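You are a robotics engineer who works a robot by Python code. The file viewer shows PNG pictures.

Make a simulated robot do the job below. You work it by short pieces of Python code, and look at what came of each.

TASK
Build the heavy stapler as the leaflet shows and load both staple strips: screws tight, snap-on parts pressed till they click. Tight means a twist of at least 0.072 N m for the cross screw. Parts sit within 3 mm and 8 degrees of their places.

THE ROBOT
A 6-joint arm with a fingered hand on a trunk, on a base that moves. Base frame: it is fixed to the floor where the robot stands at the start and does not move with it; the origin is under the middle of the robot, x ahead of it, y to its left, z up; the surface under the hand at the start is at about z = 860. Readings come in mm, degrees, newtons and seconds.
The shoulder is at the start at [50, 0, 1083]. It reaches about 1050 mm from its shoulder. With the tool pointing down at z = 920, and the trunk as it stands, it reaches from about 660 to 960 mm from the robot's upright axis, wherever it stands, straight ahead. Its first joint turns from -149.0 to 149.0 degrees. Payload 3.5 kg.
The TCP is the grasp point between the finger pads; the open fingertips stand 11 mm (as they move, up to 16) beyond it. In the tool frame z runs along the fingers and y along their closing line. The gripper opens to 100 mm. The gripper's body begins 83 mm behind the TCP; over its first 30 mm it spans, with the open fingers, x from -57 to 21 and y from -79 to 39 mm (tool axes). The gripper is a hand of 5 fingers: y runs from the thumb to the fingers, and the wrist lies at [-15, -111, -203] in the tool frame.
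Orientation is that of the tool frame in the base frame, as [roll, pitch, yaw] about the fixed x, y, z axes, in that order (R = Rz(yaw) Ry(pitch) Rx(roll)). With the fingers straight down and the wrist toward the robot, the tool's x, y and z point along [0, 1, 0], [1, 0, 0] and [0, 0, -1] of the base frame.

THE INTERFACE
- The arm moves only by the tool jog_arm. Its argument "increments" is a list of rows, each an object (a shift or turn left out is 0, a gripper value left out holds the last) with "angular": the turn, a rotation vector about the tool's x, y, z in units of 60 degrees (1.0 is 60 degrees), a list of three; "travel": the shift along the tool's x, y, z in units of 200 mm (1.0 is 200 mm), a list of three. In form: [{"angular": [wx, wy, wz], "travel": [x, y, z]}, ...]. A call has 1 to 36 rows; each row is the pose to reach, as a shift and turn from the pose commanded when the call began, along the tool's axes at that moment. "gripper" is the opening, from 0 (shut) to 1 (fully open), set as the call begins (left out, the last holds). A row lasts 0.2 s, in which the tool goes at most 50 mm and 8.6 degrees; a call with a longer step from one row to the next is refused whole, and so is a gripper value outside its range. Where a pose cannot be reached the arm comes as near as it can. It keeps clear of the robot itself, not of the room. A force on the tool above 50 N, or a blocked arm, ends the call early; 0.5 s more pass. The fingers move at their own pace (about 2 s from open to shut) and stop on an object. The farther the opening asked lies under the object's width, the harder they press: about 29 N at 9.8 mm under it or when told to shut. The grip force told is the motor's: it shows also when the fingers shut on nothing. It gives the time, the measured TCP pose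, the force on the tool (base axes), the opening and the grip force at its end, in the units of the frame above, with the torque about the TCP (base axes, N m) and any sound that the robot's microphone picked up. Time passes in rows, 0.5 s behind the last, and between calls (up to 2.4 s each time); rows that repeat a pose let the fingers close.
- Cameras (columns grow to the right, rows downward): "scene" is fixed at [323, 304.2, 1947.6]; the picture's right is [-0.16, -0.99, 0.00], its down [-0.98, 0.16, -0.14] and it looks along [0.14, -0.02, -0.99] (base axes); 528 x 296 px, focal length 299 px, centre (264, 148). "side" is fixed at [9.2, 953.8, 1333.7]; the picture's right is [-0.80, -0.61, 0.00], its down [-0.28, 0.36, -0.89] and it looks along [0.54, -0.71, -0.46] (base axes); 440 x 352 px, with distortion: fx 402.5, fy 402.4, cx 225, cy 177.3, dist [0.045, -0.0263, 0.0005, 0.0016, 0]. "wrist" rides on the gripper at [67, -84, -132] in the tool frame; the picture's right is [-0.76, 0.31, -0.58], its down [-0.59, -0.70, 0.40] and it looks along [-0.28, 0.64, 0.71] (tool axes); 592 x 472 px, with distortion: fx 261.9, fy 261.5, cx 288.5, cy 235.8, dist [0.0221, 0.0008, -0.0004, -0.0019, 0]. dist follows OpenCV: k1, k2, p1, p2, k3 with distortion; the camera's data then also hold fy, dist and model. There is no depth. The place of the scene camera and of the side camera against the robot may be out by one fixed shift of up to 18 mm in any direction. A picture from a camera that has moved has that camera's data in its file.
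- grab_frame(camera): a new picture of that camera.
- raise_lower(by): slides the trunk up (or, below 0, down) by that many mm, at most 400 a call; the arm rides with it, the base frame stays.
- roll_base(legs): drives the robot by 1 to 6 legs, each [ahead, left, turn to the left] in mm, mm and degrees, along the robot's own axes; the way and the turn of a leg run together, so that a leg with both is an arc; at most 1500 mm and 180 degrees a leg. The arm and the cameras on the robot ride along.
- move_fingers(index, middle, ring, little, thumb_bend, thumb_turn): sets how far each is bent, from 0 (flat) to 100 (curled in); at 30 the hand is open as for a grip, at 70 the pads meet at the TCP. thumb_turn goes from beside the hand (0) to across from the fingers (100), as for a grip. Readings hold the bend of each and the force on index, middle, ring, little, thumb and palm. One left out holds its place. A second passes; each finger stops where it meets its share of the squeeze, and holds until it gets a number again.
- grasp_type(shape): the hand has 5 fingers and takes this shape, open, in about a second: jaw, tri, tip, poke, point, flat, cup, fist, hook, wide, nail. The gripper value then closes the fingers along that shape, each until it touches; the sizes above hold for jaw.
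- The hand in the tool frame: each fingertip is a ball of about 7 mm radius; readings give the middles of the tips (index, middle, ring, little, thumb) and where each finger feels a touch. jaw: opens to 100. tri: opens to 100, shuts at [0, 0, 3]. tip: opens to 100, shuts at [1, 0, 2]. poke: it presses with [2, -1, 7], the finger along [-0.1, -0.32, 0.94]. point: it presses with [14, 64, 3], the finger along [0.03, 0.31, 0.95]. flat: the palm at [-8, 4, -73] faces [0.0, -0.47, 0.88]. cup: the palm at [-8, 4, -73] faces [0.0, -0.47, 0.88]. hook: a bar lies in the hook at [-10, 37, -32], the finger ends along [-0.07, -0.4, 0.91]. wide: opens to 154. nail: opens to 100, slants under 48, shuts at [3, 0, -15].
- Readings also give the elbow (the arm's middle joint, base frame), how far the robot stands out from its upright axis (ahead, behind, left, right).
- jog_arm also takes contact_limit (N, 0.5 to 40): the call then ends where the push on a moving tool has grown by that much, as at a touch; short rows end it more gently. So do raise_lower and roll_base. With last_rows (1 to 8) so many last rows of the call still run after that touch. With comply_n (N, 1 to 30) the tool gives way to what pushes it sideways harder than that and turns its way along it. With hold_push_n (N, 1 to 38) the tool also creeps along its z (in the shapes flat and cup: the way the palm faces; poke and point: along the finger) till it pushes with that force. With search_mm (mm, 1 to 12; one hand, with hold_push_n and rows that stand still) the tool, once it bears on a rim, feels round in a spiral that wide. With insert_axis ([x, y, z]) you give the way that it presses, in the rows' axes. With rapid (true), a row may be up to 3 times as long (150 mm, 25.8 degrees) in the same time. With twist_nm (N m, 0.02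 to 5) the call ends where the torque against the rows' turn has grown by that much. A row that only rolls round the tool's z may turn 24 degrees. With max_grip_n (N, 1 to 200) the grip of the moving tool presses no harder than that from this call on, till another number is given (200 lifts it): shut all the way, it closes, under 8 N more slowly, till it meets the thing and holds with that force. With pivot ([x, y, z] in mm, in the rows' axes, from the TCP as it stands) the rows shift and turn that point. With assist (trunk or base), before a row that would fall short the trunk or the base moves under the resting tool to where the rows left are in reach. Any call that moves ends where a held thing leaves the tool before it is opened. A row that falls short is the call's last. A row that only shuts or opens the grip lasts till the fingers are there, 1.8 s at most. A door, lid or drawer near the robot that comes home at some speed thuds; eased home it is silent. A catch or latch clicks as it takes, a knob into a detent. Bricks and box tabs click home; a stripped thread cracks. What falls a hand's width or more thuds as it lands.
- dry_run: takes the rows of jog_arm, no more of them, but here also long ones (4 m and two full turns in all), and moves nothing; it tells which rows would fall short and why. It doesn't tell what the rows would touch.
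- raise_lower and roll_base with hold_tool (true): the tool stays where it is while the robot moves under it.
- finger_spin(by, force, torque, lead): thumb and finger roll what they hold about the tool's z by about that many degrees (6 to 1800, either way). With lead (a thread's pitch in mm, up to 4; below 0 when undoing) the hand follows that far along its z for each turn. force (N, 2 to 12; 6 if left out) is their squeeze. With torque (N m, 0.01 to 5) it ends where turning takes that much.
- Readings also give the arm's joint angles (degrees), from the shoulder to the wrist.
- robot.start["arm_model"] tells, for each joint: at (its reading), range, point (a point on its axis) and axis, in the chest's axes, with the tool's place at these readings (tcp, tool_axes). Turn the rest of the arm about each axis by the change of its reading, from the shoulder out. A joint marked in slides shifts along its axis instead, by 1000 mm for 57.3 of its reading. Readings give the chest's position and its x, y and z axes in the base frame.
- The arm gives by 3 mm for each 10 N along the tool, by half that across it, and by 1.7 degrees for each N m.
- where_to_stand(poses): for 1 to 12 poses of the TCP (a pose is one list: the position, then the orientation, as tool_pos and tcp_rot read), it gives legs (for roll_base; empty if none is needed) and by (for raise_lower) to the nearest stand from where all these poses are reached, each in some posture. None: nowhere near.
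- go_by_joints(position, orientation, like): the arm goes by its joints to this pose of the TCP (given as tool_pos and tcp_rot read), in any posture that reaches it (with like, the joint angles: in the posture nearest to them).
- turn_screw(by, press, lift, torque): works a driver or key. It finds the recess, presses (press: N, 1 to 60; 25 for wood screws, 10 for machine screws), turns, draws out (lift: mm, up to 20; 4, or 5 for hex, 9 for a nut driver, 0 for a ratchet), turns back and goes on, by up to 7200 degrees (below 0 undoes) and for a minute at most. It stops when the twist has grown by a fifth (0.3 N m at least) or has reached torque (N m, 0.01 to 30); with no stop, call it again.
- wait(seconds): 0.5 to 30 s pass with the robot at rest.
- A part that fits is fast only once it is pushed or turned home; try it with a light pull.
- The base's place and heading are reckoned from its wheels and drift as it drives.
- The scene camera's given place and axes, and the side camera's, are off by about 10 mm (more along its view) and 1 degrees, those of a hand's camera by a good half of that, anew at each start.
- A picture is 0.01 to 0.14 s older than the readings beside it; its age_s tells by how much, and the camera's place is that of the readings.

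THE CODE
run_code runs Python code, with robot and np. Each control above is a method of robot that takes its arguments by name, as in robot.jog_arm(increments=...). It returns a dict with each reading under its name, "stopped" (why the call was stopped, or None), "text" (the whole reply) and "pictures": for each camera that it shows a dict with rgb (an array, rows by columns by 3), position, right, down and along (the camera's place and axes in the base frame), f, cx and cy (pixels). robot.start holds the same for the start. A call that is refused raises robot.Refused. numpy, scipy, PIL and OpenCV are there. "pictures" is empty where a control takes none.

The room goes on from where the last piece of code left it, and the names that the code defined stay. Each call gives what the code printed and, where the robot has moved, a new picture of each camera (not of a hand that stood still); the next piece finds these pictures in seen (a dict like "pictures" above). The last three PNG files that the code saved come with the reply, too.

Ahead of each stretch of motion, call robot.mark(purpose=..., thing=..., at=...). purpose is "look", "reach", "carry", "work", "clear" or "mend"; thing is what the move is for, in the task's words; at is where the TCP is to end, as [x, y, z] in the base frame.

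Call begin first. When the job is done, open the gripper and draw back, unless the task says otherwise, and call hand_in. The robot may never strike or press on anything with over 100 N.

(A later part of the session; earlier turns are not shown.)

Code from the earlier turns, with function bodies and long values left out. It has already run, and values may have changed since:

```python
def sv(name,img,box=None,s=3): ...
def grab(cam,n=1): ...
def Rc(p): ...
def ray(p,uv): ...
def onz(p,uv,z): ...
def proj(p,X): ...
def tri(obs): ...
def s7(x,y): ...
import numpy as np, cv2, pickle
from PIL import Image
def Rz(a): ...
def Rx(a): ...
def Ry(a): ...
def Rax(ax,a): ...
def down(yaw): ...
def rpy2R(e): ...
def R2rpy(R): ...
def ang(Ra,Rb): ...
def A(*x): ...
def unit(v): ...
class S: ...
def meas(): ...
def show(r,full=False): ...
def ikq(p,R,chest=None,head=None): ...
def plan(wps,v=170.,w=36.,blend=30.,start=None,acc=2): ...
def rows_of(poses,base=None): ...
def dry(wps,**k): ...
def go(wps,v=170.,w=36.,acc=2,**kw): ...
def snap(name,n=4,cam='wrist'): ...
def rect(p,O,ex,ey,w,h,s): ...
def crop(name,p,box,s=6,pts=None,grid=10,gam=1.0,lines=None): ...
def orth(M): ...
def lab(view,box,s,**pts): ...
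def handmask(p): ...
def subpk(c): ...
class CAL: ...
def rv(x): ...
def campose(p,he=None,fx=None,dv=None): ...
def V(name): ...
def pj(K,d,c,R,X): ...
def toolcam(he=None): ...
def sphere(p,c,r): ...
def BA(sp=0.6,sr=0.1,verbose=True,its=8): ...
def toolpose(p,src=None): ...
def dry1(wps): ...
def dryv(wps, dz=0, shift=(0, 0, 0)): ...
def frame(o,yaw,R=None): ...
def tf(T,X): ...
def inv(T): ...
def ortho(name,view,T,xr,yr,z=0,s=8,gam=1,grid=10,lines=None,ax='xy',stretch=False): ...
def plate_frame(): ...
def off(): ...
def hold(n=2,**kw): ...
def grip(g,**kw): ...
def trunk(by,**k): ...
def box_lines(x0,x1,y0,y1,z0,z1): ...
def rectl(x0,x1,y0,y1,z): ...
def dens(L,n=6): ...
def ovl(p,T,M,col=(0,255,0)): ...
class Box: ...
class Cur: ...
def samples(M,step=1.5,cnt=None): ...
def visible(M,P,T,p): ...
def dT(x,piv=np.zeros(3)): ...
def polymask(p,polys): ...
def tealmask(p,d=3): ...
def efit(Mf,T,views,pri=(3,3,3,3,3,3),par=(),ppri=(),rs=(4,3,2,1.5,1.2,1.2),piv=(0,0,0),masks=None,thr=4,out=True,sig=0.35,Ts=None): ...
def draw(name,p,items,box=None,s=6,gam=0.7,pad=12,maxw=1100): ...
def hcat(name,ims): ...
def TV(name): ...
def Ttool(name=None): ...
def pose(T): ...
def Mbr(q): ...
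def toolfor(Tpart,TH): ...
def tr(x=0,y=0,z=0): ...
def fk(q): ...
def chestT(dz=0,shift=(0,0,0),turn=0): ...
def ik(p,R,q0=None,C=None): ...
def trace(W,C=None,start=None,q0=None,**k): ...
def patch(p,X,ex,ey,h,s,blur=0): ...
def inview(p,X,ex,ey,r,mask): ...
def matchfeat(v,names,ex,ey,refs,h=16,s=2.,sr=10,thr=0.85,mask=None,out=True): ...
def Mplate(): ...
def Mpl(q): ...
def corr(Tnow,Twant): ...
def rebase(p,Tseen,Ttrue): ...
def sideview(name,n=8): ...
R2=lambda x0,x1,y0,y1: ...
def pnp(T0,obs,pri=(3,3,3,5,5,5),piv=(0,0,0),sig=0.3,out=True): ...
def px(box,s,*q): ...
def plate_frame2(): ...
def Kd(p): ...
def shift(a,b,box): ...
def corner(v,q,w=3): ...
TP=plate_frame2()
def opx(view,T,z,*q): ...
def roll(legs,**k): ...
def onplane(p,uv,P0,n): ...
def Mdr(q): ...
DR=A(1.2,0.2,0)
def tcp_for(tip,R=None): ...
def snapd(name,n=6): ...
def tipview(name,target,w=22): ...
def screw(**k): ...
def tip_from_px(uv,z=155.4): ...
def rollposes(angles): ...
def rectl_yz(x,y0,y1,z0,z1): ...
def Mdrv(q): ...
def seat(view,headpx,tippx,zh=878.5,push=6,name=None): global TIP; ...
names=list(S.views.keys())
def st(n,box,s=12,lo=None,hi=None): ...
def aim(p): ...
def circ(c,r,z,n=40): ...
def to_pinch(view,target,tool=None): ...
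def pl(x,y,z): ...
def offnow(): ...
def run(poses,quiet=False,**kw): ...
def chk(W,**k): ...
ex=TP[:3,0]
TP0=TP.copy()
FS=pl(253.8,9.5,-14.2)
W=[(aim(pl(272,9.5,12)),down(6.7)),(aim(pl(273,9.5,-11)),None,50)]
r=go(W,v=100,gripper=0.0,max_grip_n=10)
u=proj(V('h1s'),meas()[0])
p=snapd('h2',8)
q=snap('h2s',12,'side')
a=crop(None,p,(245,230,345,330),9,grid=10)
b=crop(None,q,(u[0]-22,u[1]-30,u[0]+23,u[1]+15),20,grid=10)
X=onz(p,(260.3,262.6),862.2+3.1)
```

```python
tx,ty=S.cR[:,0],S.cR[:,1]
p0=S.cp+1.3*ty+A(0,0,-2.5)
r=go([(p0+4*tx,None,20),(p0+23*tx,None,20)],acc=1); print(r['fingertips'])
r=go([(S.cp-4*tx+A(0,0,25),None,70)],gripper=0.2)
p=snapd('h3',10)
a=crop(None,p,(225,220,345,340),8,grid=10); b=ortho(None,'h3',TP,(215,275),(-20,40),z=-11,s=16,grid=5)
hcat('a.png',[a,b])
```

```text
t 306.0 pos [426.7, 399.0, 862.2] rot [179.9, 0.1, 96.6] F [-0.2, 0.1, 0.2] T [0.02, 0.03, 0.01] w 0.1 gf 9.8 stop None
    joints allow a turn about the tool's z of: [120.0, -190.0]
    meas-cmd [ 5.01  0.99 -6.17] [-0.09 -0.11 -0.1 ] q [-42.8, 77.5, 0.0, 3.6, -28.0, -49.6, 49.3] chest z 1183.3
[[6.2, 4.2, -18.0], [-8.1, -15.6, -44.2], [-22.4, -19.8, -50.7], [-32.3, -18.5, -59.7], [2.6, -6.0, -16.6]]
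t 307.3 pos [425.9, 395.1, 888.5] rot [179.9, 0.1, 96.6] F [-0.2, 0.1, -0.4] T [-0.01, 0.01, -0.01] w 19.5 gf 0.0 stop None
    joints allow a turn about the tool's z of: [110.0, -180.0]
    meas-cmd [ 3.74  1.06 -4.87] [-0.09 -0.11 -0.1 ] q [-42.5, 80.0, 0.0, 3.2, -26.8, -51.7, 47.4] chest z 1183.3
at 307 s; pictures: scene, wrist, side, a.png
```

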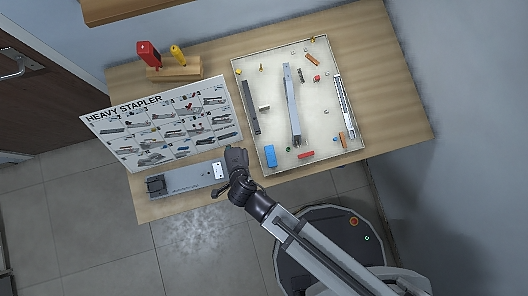

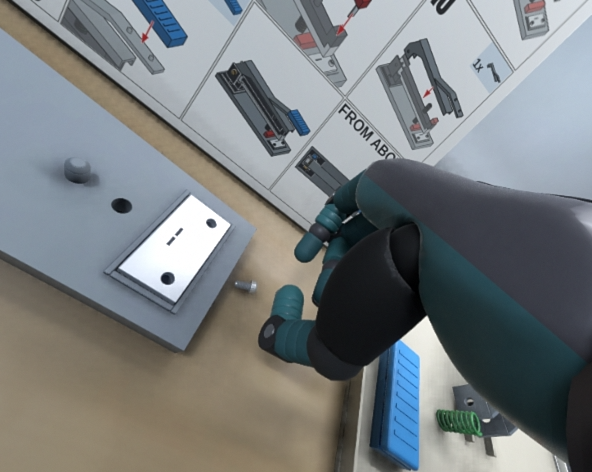

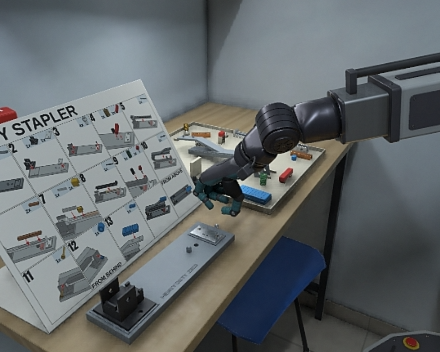

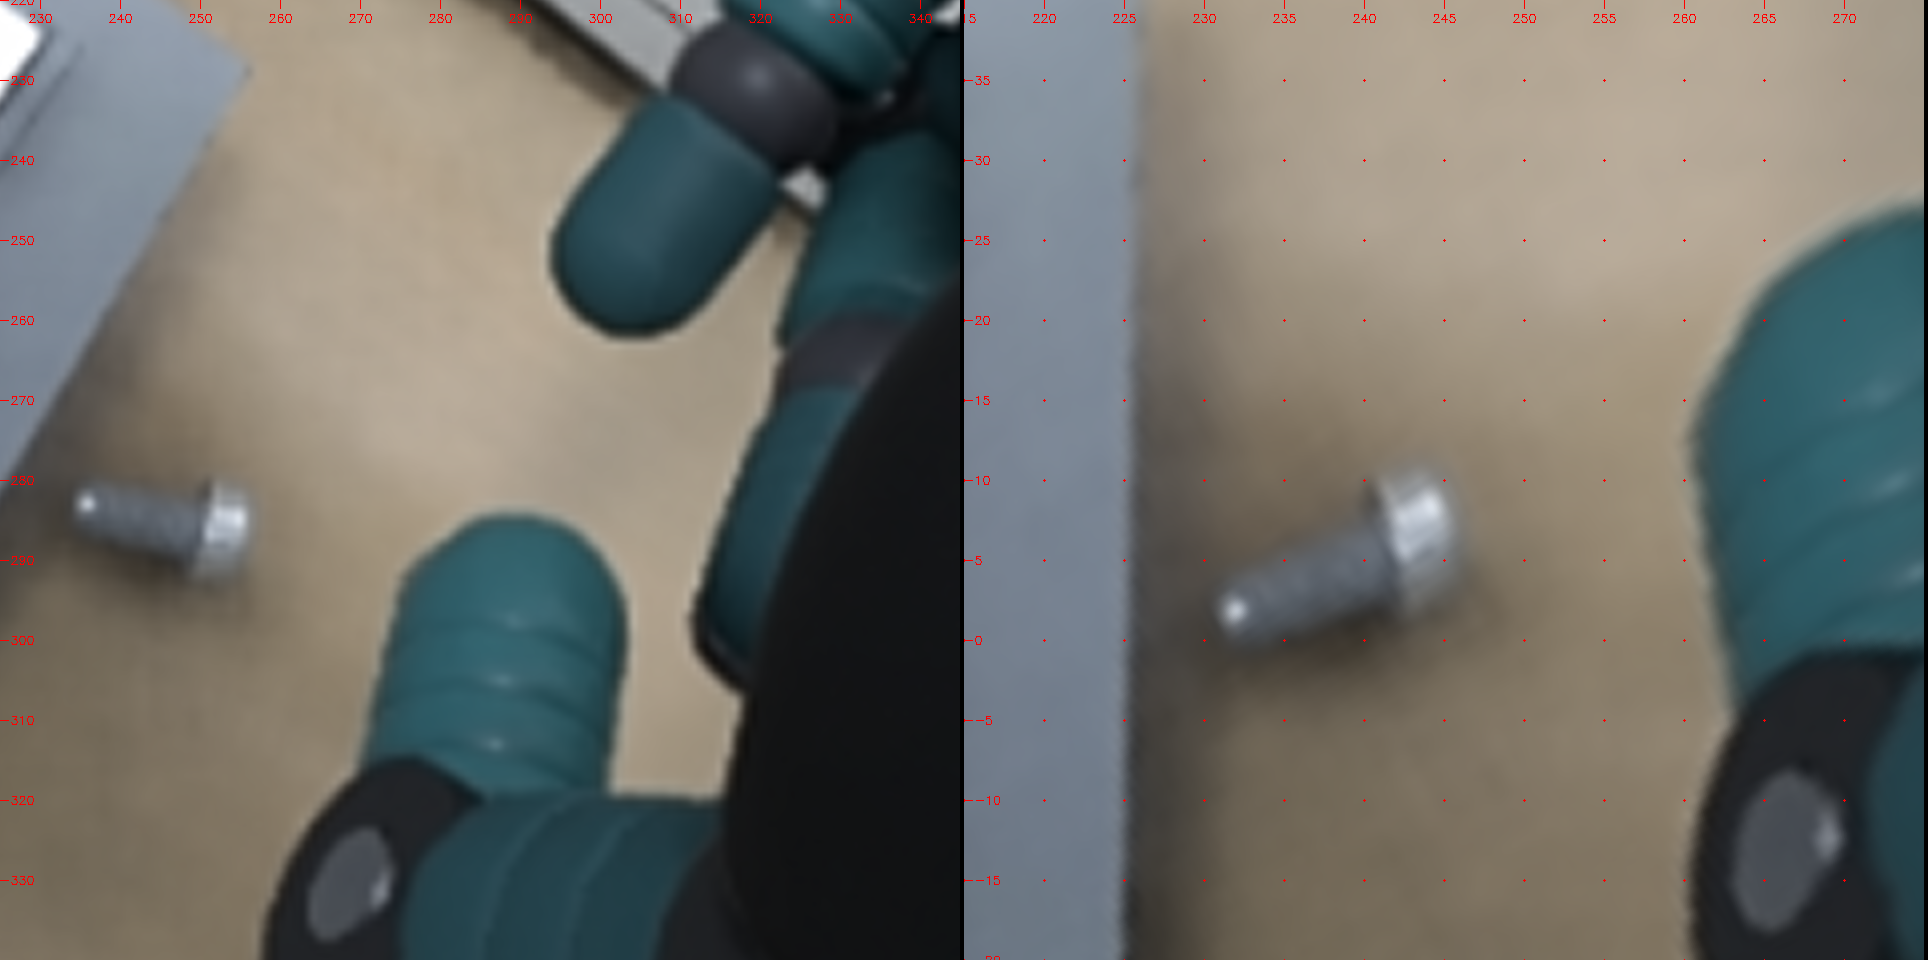

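```python
for n in names:
    v=S.views[n]
    if n.startswith('a') and 'tips' in v: print(n,np.round(v['tp'],1),np.round(v['tips'][[0,4]],1).tolist(),np.round(np.degrees(np.arctan2(v['tR'][1,1],v['tR'][0,1])),1))
print(robot.start['text'][:3000])
print([k for k in robot.start.keys()])
```

```text
a1 [608.4  84.1 898.1] [[1.9, 28.4, -14.7], [0.5, -28.1, -13.5]] 74.6
a2 [608.3  83.5 859.4] [[1.6, 27.3, -14.6], [0.5, -28.1, -13.5]] 74.6
a3 [607.7  83.2 859.8] [[3.4, 18.2, -14.6], [2.5, -21.7, -15.0]] 74.6
a4 [608.9  83.8 897.7] [[2.9, 17.7, -13.8], [3.6, -20.1, -14.8]] 74.6
a5 [413.6 432.9 906.3] [[1.9, 17.5, -14.8], [3.5, -20.2, -14.1]] -83.5
a6 [411.6 432.3 876.7] [[3.4, 16.5, -15.1], [1.7, -20.8, -14.6]] -81.5
a7 [411.1 432.3 874.9] [[3.6, 7.7, -16.2], [2.0, -11.1, -14.7]] -82.7
a8 [426.9 452.3 945.4] [[4.8, 3.4, -17.9], [2.1, -4.8, -17.4]] -55.0
time_s: 0.0
tool_pos: [599.1, -236.7, 1135.4]
tcp_rot: [179.9, 0.0, 90.0]
ft_force: [-0.6, 0.0, 0.0]
wrist_torque: [-0.02, 0.01, 0.03]
grip_width: 100.2
gripper_force: 0.2
shape: jaw
bend: [30.0, 30.0, 30.0, 30.0, 30.0, 98.0]
finger forces: [0.0, 0.0, 0.0, 0.0, 0.0, 0.0]
fingertips: [[5.7, 54.8, 0.3], [-10.9, 57.1, 3.7], [-27.6, 58.2, 0.3], [-42.5, 52.8, -21.1], [0.3, -58.8, 2.3]]
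joint angles: [29.7, 116.7, 0.0, 4.9, 17.5, -83.8, -26.5]
elbow: [409.0, -208.4, 1292.6]
trunk travel left (down, up): [-578.0, 132.0]
robot x, y, heading: [-2.1, -5.2, -0.3]
stands out: [670.0, 310.0, 310.0, 310.0]
chest position: [0.7, 0.0, 1082.2]
chest axes: [[1.0, 0.0, 0.0008], [0.0, 1.0, -0.0001], [-0.0008, 0.0001, 1.0]]
['stopped', 'text', 'time_s', 'tool_pos', 'tcp_rot', 'ft_force', 'wrist_torque', 'grip_width', 'gripper_force', 'shape', 'bend', 'finger forces', 'fingertips', 'joint angles', 'elbow', 'trunk travel left (down, up)', 'robot x, y, heading', 'stands out', 'chest position', 'chest axes', 'pictures', 'arm_model']
at 307 s; pictures: none, as the robot has not moved
```

```python
NP=A(3.0,-1.7,-6.3)
hc=onz(p,(252.6,286.5),866.6); tp_=onz(p,(236.0,284.0),864.5); ax=tp_-hc; print(hc,tp_,np.linalg.norm(ax),np.degrees(np.arctan2(ax[1],ax[0])))
yw=np.degrees(np.arctan2(ax[1],ax[0]))-90
Rp=down(yw)@Ry(20); OFF=A(4.5,1.0,-5.5)
pg=hc+1.3*Rp[:,2]-Rp@NP
W=[(aim(pg-14*Rp[:,2]),Rp)]
print(chk(W))
r=go(W,v=60,w=25); print(r['fingertips'])
p=snapd('h4',10)
a=crop(None,p,(245,225,345,325),10,grid=10,pts=[proj(p,hc),proj(p,tp_),proj(TV('h4'),NP)]); hcat('a.png',[a])
```

```text
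[422.04 406.41 866.6 ] [416.86 416.14 864.5 ] 11.226857984765912 118.00728483264159
True
t 309.4 pos [425.4, 402.7, 870.9] rot [179.8, -19.6, 118.2] F [-0.1, -0.1, -0.4] T [-0.05, -0.02, 0.0] w 19.6 gf 0.0 stop None
    joints allow a turn about the tool's z of: [160.0, -160.0]
    meas-cmd [ 5.21  1.12 -6.19] [-0.26 -0.35  0.12] q [-31.3, 76.1, 0.0, 2.7, 22.2, -38.6, -2.9] chest z 1183.3
[[3.4, 17.0, -13.8], [-8.4, -11.7, -32.2], [-24.6, -16.8, -40.2], [-33.3, -15.6, -48.9], [1.4, -17.9, -15.1]]
at 309 s; pictures: scene, wrist, side, a.png
```

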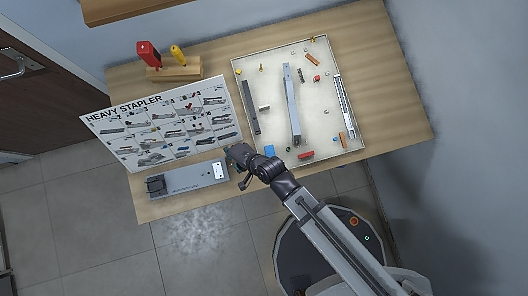

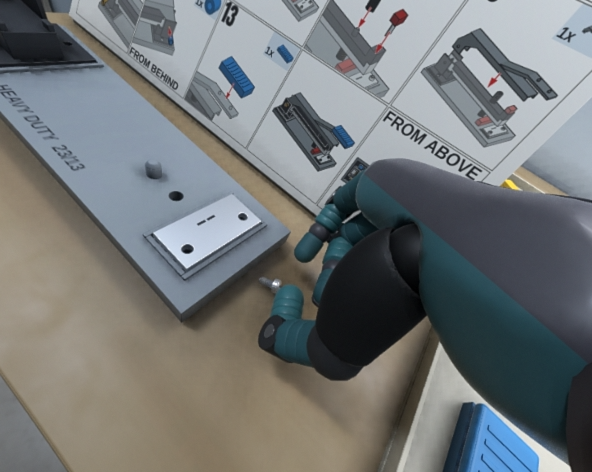

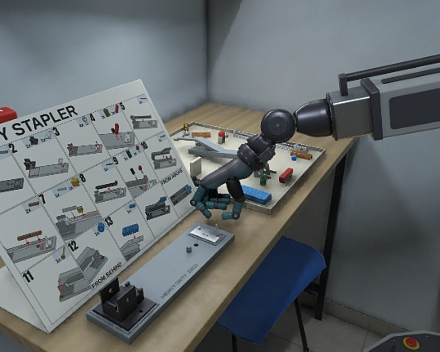

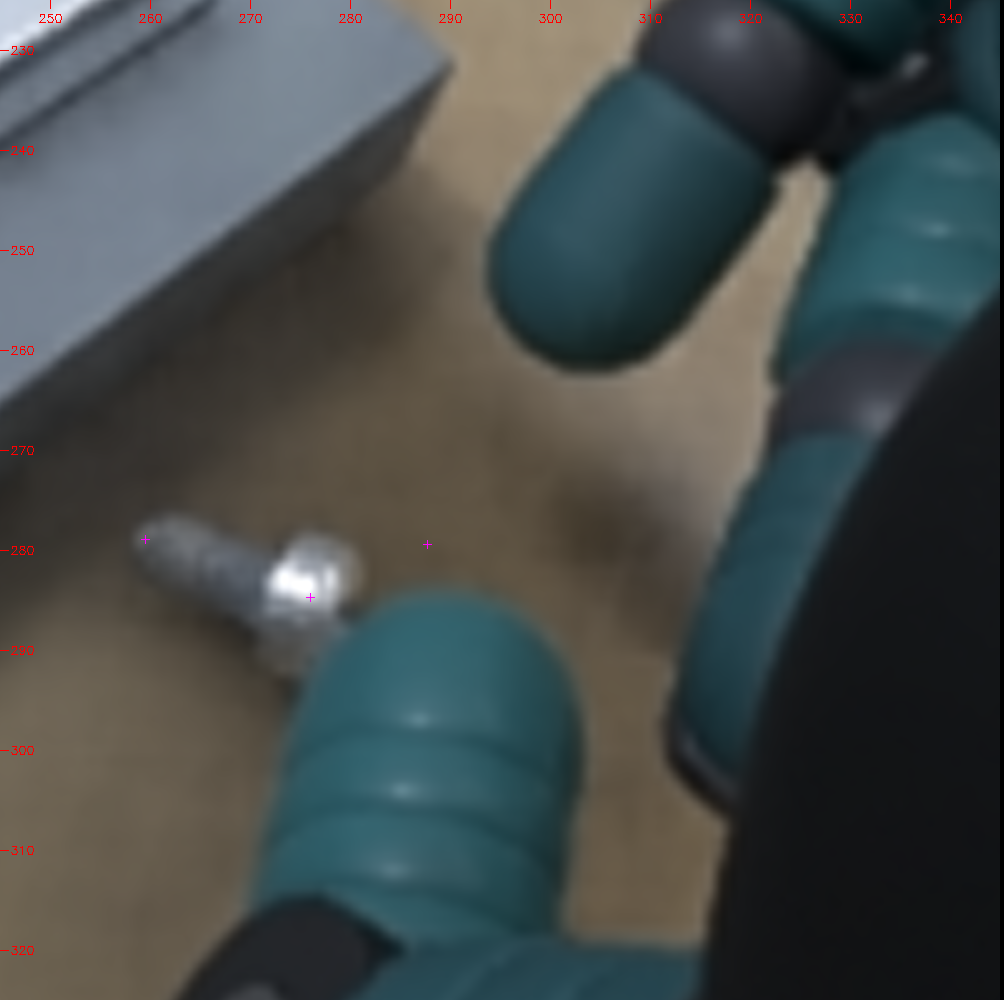

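```python
hc=onz(p,(275.7,285.6),866.6); Tt=Ttool('h4'); print(hc,tf(inv(Tt),hc))
d=hc+1.3*Rp[:,2]-tf(Tt,A(2.9,-1.3,-6.3)); print(d,Rp.T@d)
pt=S.cp+d
r=go([(pt+A(0,0,3),None,25),(pt+A(0,0,-4),None,8)],contact_limit=1.5,acc=1); print(r['fingertips'])
p=snapd('h5',10)
a=crop(None,p,(245,225,345,325),10,grid=10,pts=[proj(p,hc),proj(TV('h5'),NP)]); hcat('a.png',[a])
print(tf(Ttool('h5'),NP), pt-S.cp)
```

```text
[421.45 406.03 866.6 ] [ 3.36 -2.56  5.89]
[ -3.41   3.81 -12.56] [ 0.37 -1.22 13.5 ]
t 311.3 pos [421.9, 406.7, 854.8] rot [179.8, -19.6, 118.2] F [0.0, -0.6, 0.3] T [0.02, 0.0, -0.03] w 19.6 gf 0.1 stop None
    joints allow a turn about the tool's z of: [170.0, -170.0]
    meas-cmd [ 5.11  1.3  -5.73] [-0.26 -0.35  0.12] q [-31.9, 74.4, 0.0, 2.9, 22.5, -36.8, -3.1] chest z 1183.3
[[3.4, 17.0, -13.8], [-8.4, -11.7, -32.2], [-24.6, -16.8, -40.2], [-33.3, -15.6, -48.9], [1.4, -17.9, -15.1]]
[420.98 406.28 862.21] [0. 0. 4.]
at 311 s; pictures: scene, wrist, side, a.png
```

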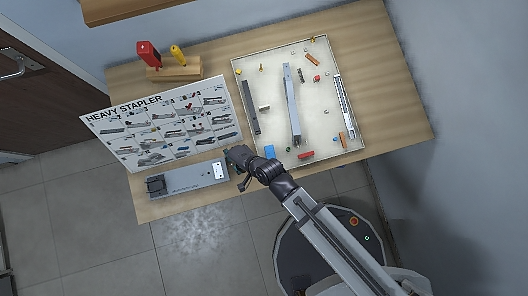

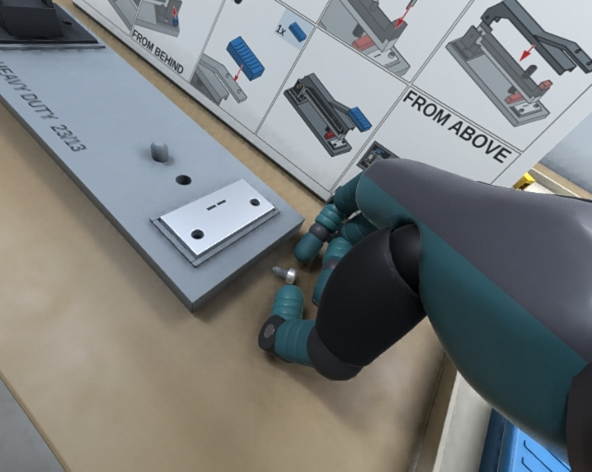

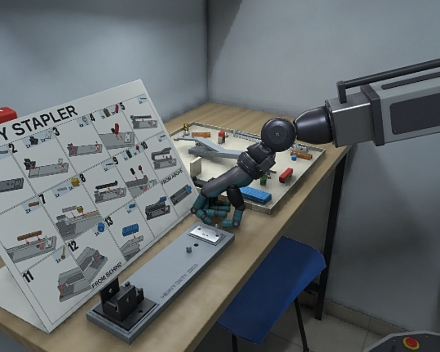

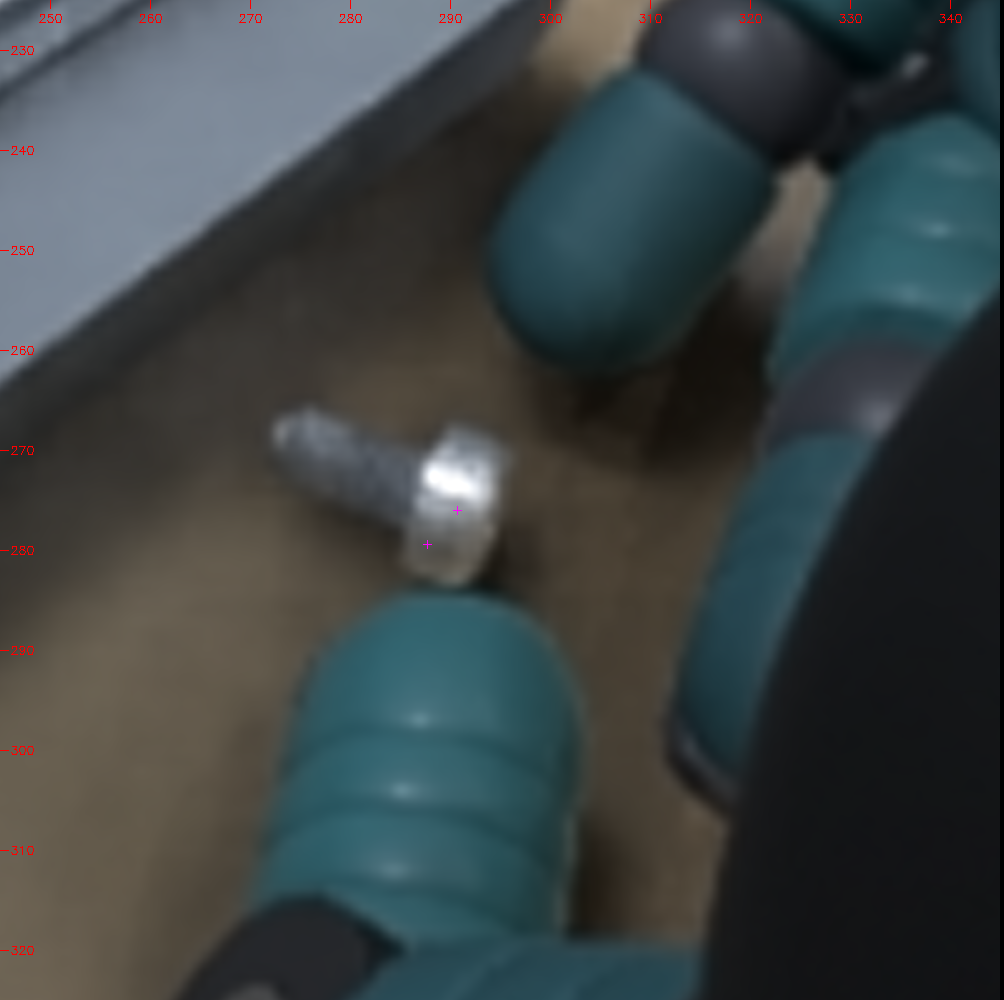

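```python
Tt=Ttool('h5'); hc=onz(p,(290.6,275.8),866.3); b=tf(Tt,A(2.7,-1.2,-14.6)); axh=unit(A(ax[0],ax[1],0)); print(hc,b,(hc-b)@axh,(hc-b)@Rp[:,1])
d=hc-0.8*axh-b; d[2]=0; print(d)
r=run([(S.cp+d,S.cR)]*4,hold_push_n=2); print(r['fingertips'],r['finger forces'])
```

```text
[421.66 406.21 866.3 ] [422.83 403.8  869.93] 2.676038710533029 0.10086798125506352
[-0.79  1.7   0.  ]
t 312.3 pos [420.9, 409.2, 853.2] rot [179.6, -19.6, 118.2] F [-0.2, -0.4, 1.2] T [0.02, 0.01, -0.04] w 20.1 gf 0.0 stop None
    mean force: [0.07, -0.19, 0.73] | touch: [[-1.8, 14.6, -6.7], -, -, -, [-2.0, -18.5, -7.2]] | joints allow a turn about the tool's z of: [170.0, -170.0]
    meas-cmd [ 4.5  1.  -5.5] [-0.18 -0.52  0.06] q [-32.2, 74.3, 0.0, 3.0, 22.3, -36.5, -2.7] chest z 1183.4
[[2.6, 17.6, -14.9], [-8.4, -11.7, -32.2], [-24.6, -16.8, -40.2], [-33.3, -15.6, -48.9], [1.4, -17.9, -15.1]] [0.6, 0.0, 0.1, 0.1, 1.5, 0.0]
at 312 s; pictures: scene, wrist, side
```

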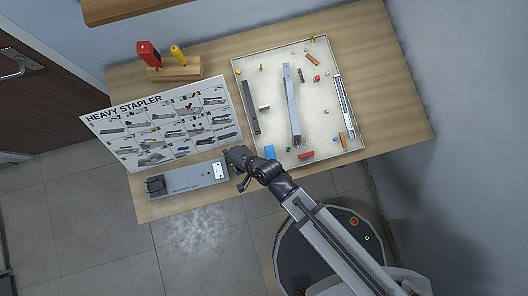

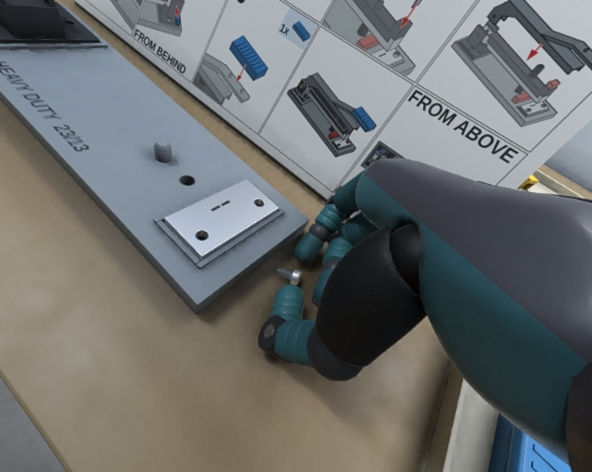

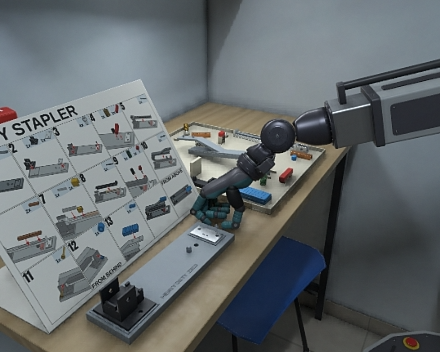

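```python
p=snapd('h6',10); Tt=Ttool('h6')
tch=tf(Tt,A(-1.9,0,-6.95)); print('touch z',tch)
tv=TV('h6'); tips=np.array(S.last['fingertips'])[[0,4]]
a=crop(None,p,(255,235,335,315),13,grid=10,pts=list(proj(tv,tips))); hcat('a.png',[a])
X,e=tri([(V('h3'),(252.6,286.3)),(V('h4'),(275.7,285.6)),(V('h5'),(290.6,275.8))]); print(X,e)
```

```text
touch z [423.77 405.47 859.23]
[422.19 406.28 865.73] [array([-0.4,  0.5]), array([ 0.2, -0.3]), array([ 0.2, -0.1])]
at 312 s; pictures: a.png
```

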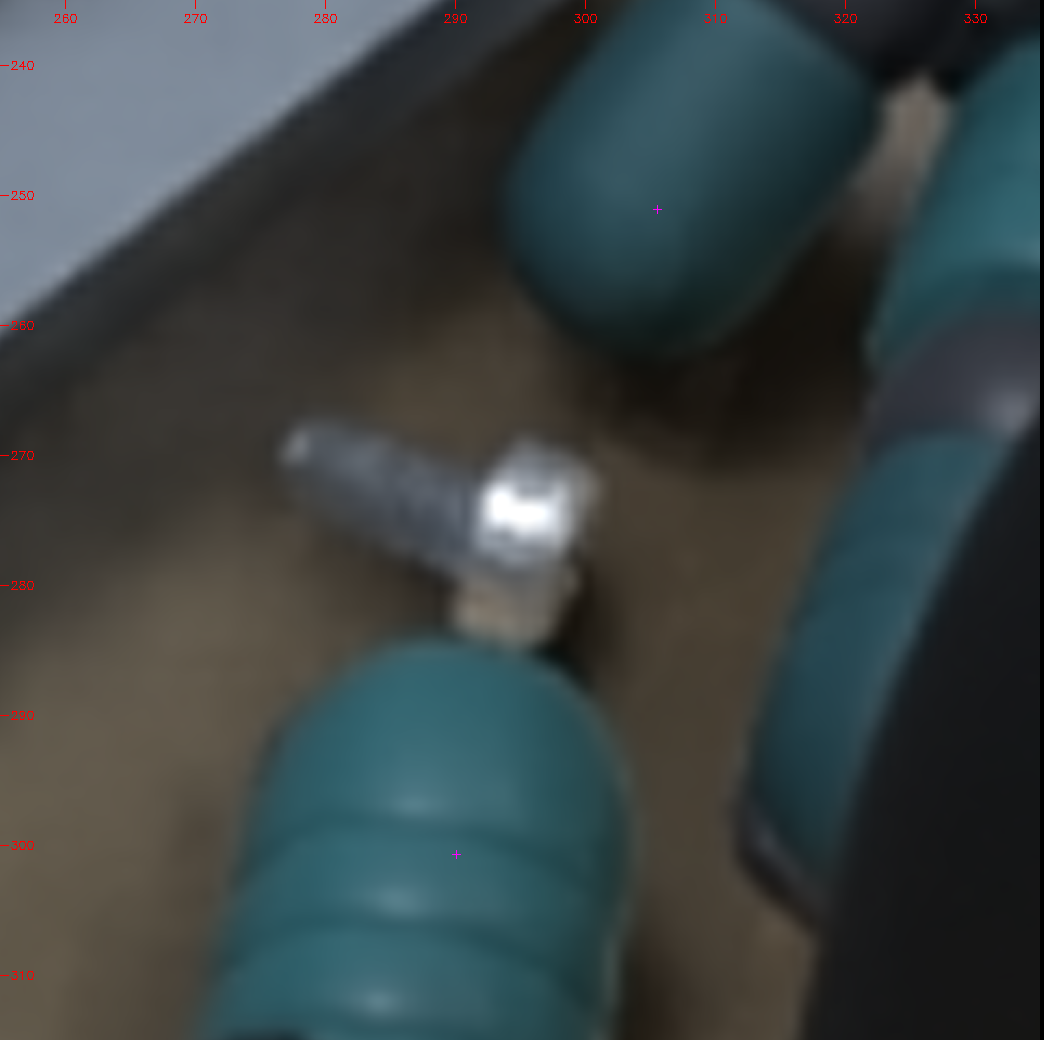

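```python
hc=onz(p,(295.3,277.2),864.8); b=tf(Tt,A(2.7,-1.2,-14.6)); e=(hc-b)@axh; print(hc,b,e,(hc-b)@Rp[:,1])
d=np.clip(e-0.6,-1.5,1.5)*axh if abs(e-0.6)>0.5 else A(0,0,0); print(d)
r=run([(S.cp+d,S.cR)]*16,gripper=0,max_grip_n=6,hold_push_n=2); print(r['fingertips'],r['finger forces'])
p=snapd('h7',10)
a=crop(None,p,(255,235,335,315),13,grid=10); hcat('a.png',[a])
```

```text
[422.19 406.43 864.8 ] [421.84 406.45 867.98] -0.18334798654672568 0.3059177238567379
[ 0.37 -0.69 -0.  ]
t 316.0 pos [421.0, 408.5, 852.8] rot [179.6, -19.7, 118.3] F [0.7, 0.5, 2.7] T [-0.02, 0.0, -0.01] w 0.0 gf 2.8 stop None
    mean force: [-0.13, 0.13, 1.88] | touch: [[4.1, 2.4, -12.9], -, -, -, [3.5, -4.2, -10.2]] | joints allow a turn about the tool's z of: [170.0, -170.0]
    meas-cmd [ 4.5  1.  -5.5] [-0.09 -0.47  0.16] q [-32.1, 74.2, 0.0, 2.9, 22.4, -36.6, -2.9] chest z 1183.3
[[4.7, 7.4, -15.7], [-7.9, -15.0, -43.7], [-23.1, -19.5, -51.3], [-31.8, -17.2, -59.6], [2.9, -10.2, -14.6]] [4.7, 0.1, 0.0, 0.0, 4.2, 0.0]
at 316 s; pictures: scene, wrist, side, a.png
```

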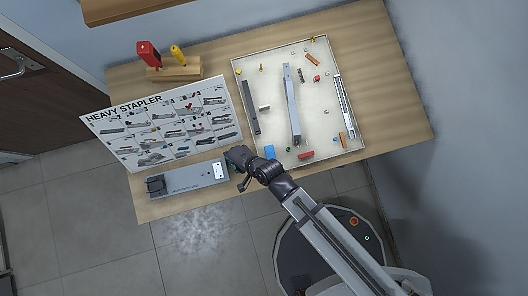

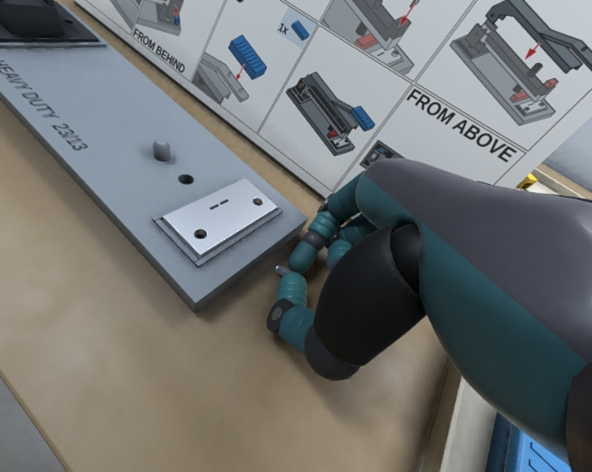

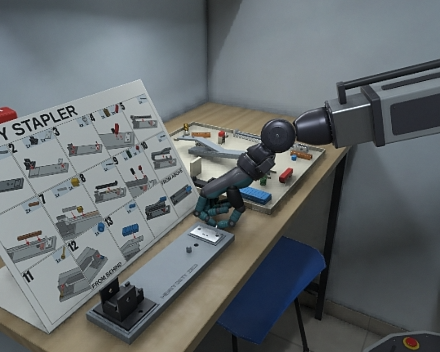

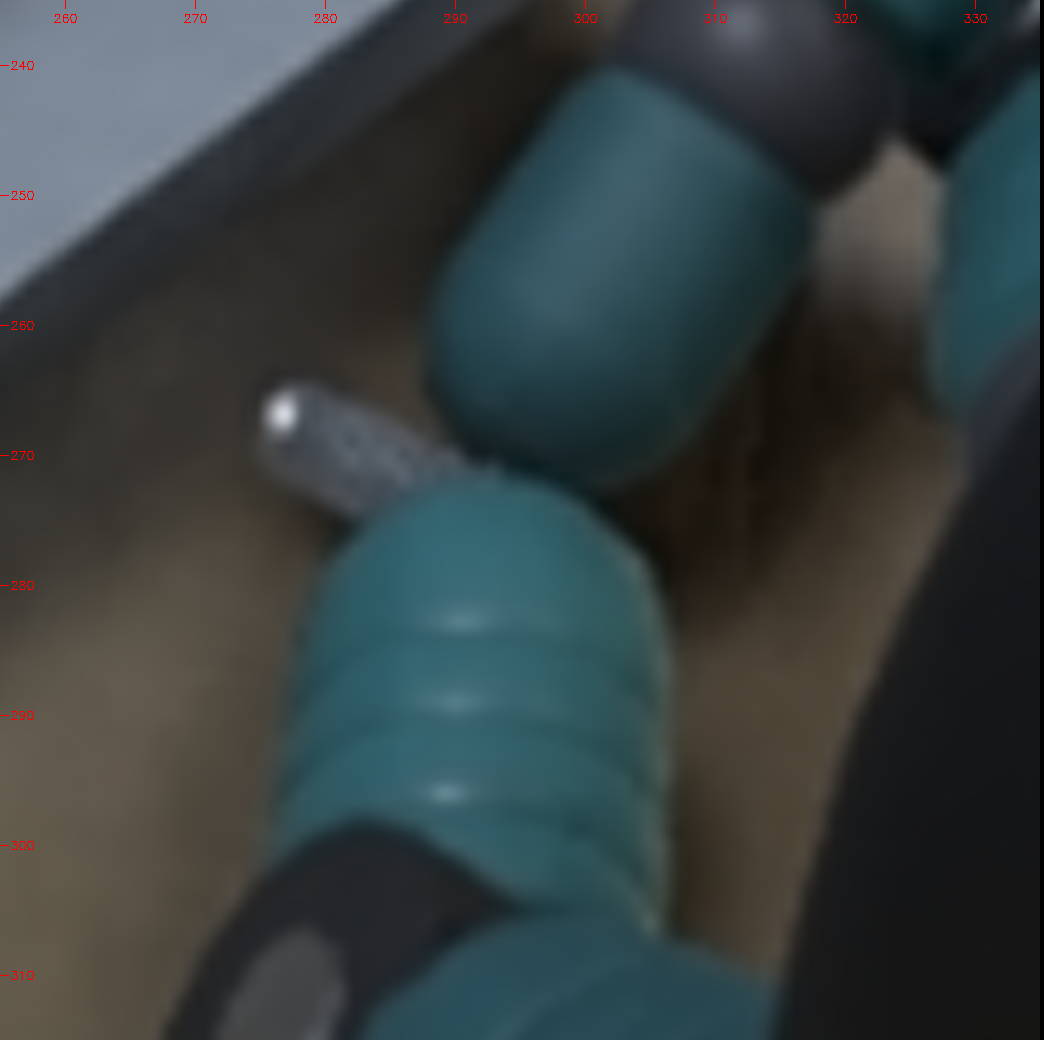

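```python
ims=[]
for n in ['g11','h1','h3','h4','h6']:
    ims.append(ortho(None,n,TP0,(135,235),(-55,50),z=3.0,s=6,grid=10))
Image.fromarray(np.vstack([np.hstack(ims[:3]),np.hstack(ims[3:]+[ims[0]*0])])).save('a.png')
```

```text
at 316 s; pictures: a.png
```

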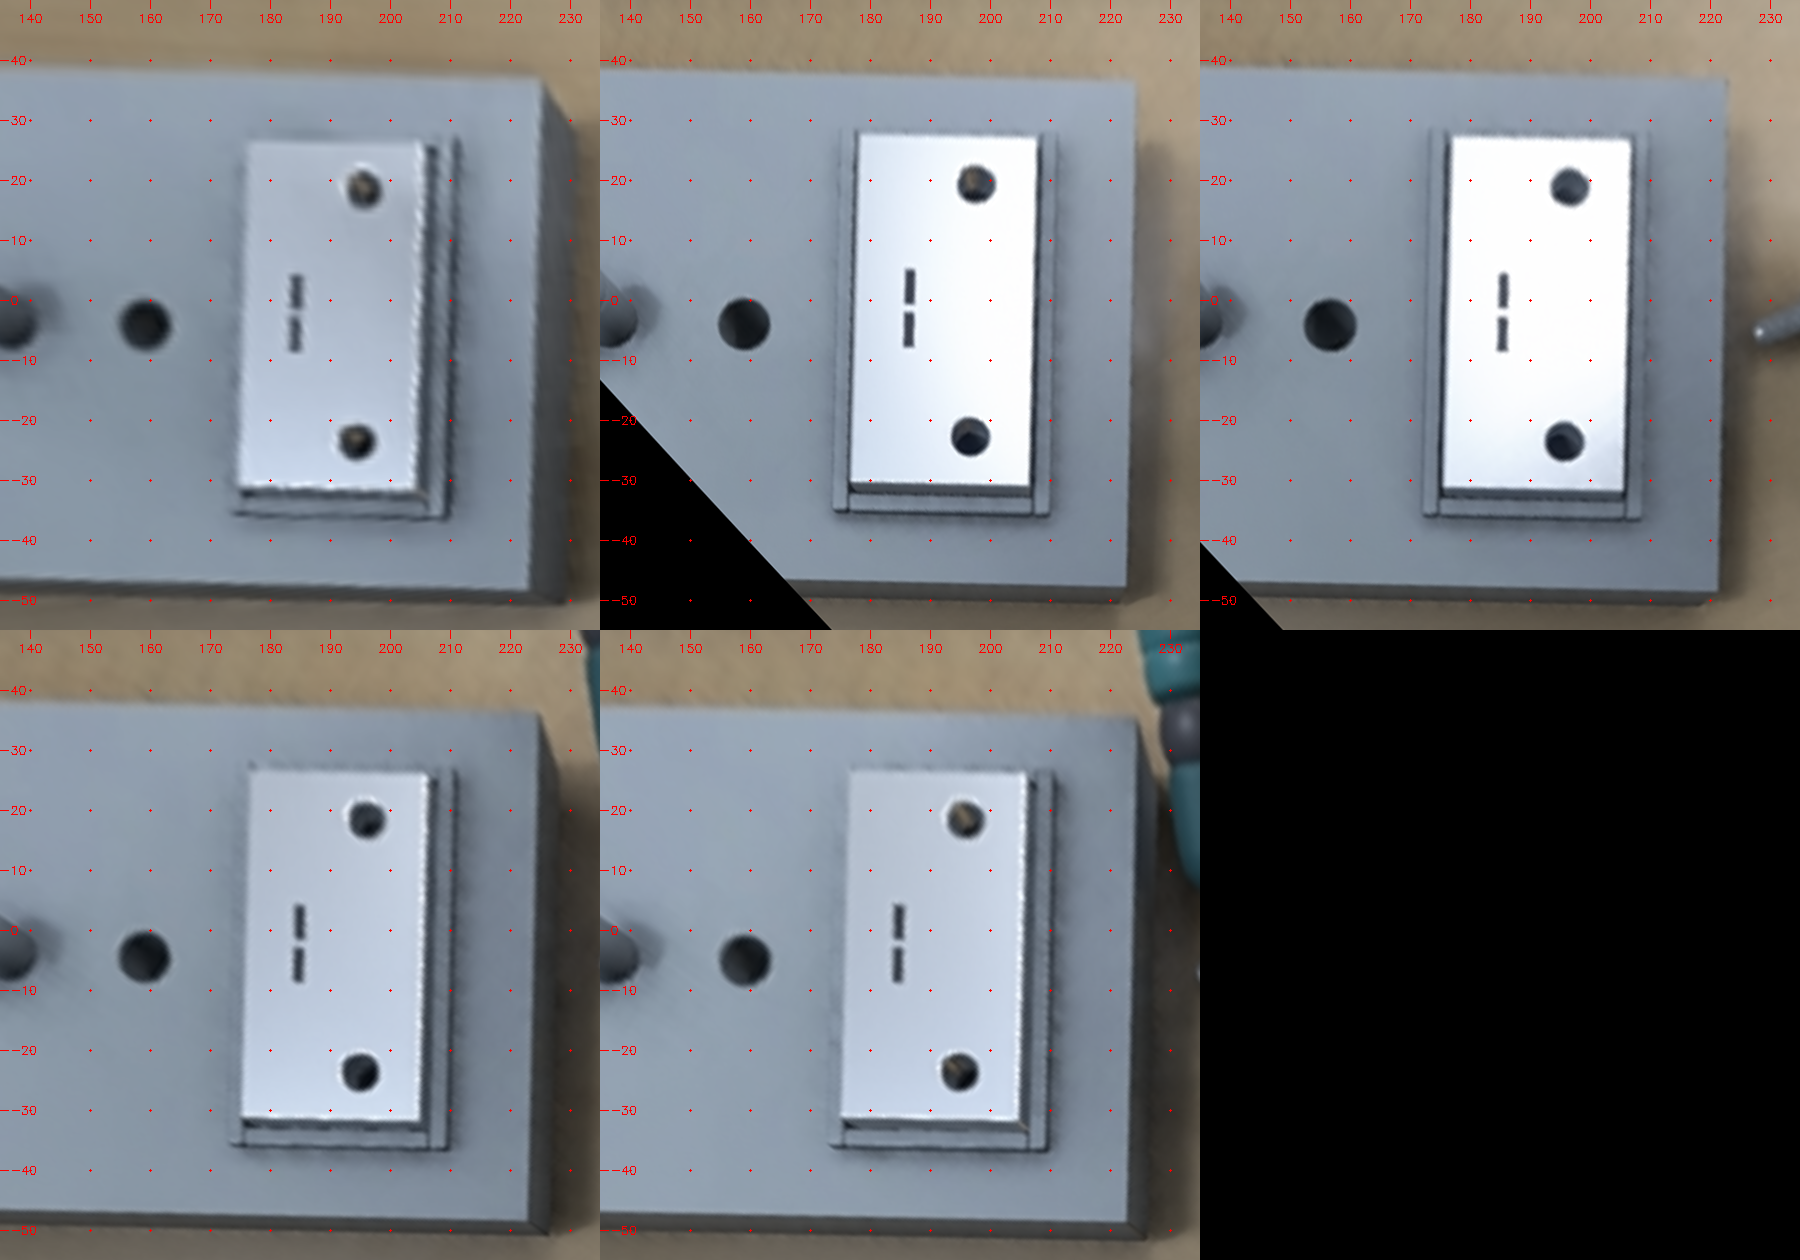

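```python
TP=TP0@frame(A(196.0,-3.0,0),0,Rz(-1.35))@frame(A(-221.9,0,0),0,np.eye(3)); print(TP[:3,3],np.degrees(np.arctan2(TP[1,0],TP[0,0])))
HOLE={'af':pl(221.9,20.9,0),'an':pl(221.9,-20.9,0),'bf':pl(0,27.9,0),'bn':pl(0,-27.9,0)}; print(HOLE)
robot.mark(purpose='carry',thing='dropped cross screw',at=list(HOLE['an']+A(0,0,12)))
r=go([(S.cp+A(0,0,8),None,25),(S.cp+A(0,0,42),None,50)],acc=1); print(r['fingertips'],r['finger forces'])
p=snapd('h8',10)
q=snap('h8s',16,'side'); q['fixed']='side'; u=proj(V('h8s'),meas()[0]); print(u)
a=crop(None,p,(255,235,335,315),11,grid=10); b=crop(None,q,(u[0]-18,u[1]-22,u[0]+18,u[1]+14),24,grid=5)
hcat('a.png',[a,b])
```

```text
[387.39 672.9  876.37] -84.68792025174294
{'af': array([428.75, 453.89, 876.37]), 'an': array([387.13, 450.02, 876.37]), 'bf': array([415.17, 675.48, 876.37]), 'bn': array([359.61, 670.31, 876.37])}
t 317.6 pos [420.2, 407.8, 895.7] rot [179.6, -19.6, 118.2] F [1.2, 0.3, -1.4] T [0.06, 0.0, -0.01] w 0.5 gf 3.0 stop None
    touch: [[4.2, 3.4, -12.5], -, -, -, [3.3, -5.2, -9.4]] | joints allow a turn about the tool's z of: [150.0, -150.0]
    meas-cmd [ 3.7  0.3 -4.6] [-0.18 -0.52  0.06] q [-32.1, 78.6, 0.0, 2.4, 20.3, -40.6, -0.2] chest z 1183.3
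[[4.2, 7.1, -15.6], [-8.3, -16.0, -40.4], [-23.1, -18.0, -49.0], [-31.2, -17.3, -56.4], [2.9, -10.2, -14.6]] [3.4, 0.1, 0.0, 0.0, 3.8, 0.1]
[216.84 213.84]
at 318 s; pictures: scene, wrist, side, a.png
```

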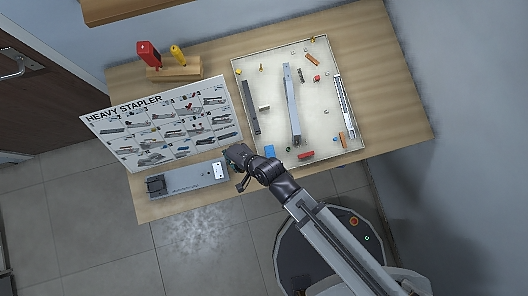

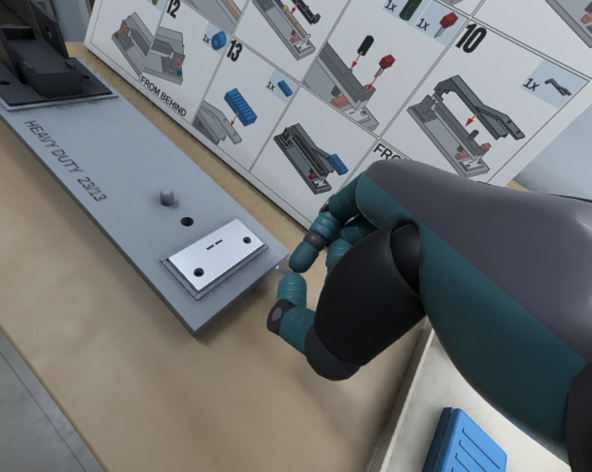

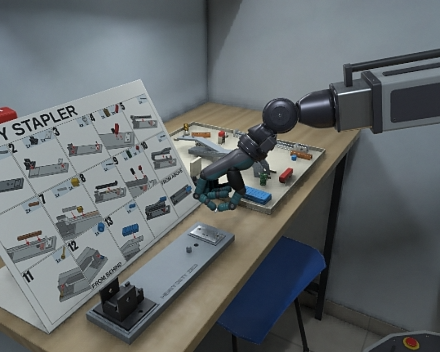

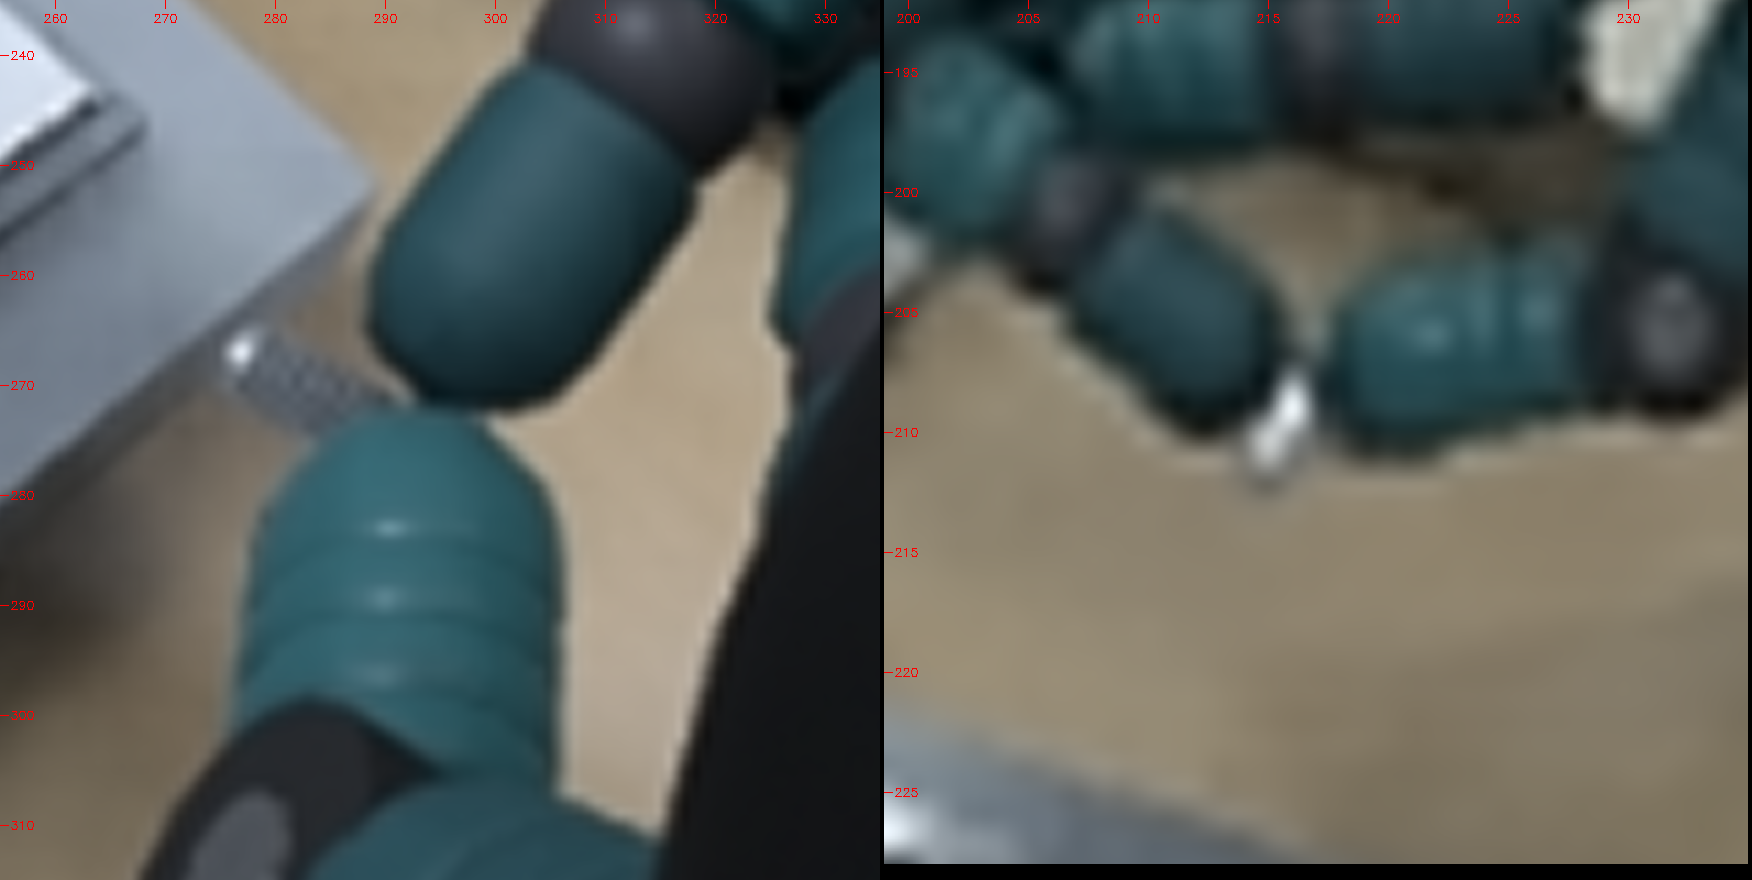

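```python
Tt=Ttool('h8'); vs=V('h8s'); tips=A(4.4,7.2,-15.6),A(2.9,-10.2,-14.6)
pr=proj(vs,tf(Tt,np.array(tips))); print(pr, 'head',proj(vs,tf(Tt,A(3.0,-1.3,-10))))
tv=TV('h8')
for y in (-2,-1,0,1):
    X=onplane(tv,(275.2,266.7),A(0,y,0),A(0,1,0)); print(y,X,proj(vs,tf(Tt,X)))
print('head h6 in tool',tf(inv(Ttool('h6')),onz(V('h6'),(295.3,277.2),865)),'tip',tf(inv(Ttool('h6')),onz(V('h6'),(276.6,269.7),862.6)))
print('tip h7',tf(inv(Ttool('h7')),onz(V('h7'),(275.2,266.9),862.6)))
```

```text
[[212.93 206.18]
 [221.58 207.34]] head [217.05 209.17]
-2 [15.17 -2.   -9.86] [216.4  210.57]
-1 [14.59 -1.   -8.42] [215.91 211.17]
0 [14.01  0.   -6.97] [215.41 211.77]
1 [13.43  1.   -5.53] [214.92 212.37]
head h6 in tool [  1.56  -1.04 -11.85] tip [11.87 -0.23 -5.63]
tip h7 [13.24  1.12 -5.19]
at 318 s; pictures: none, as the robot has not moved
```

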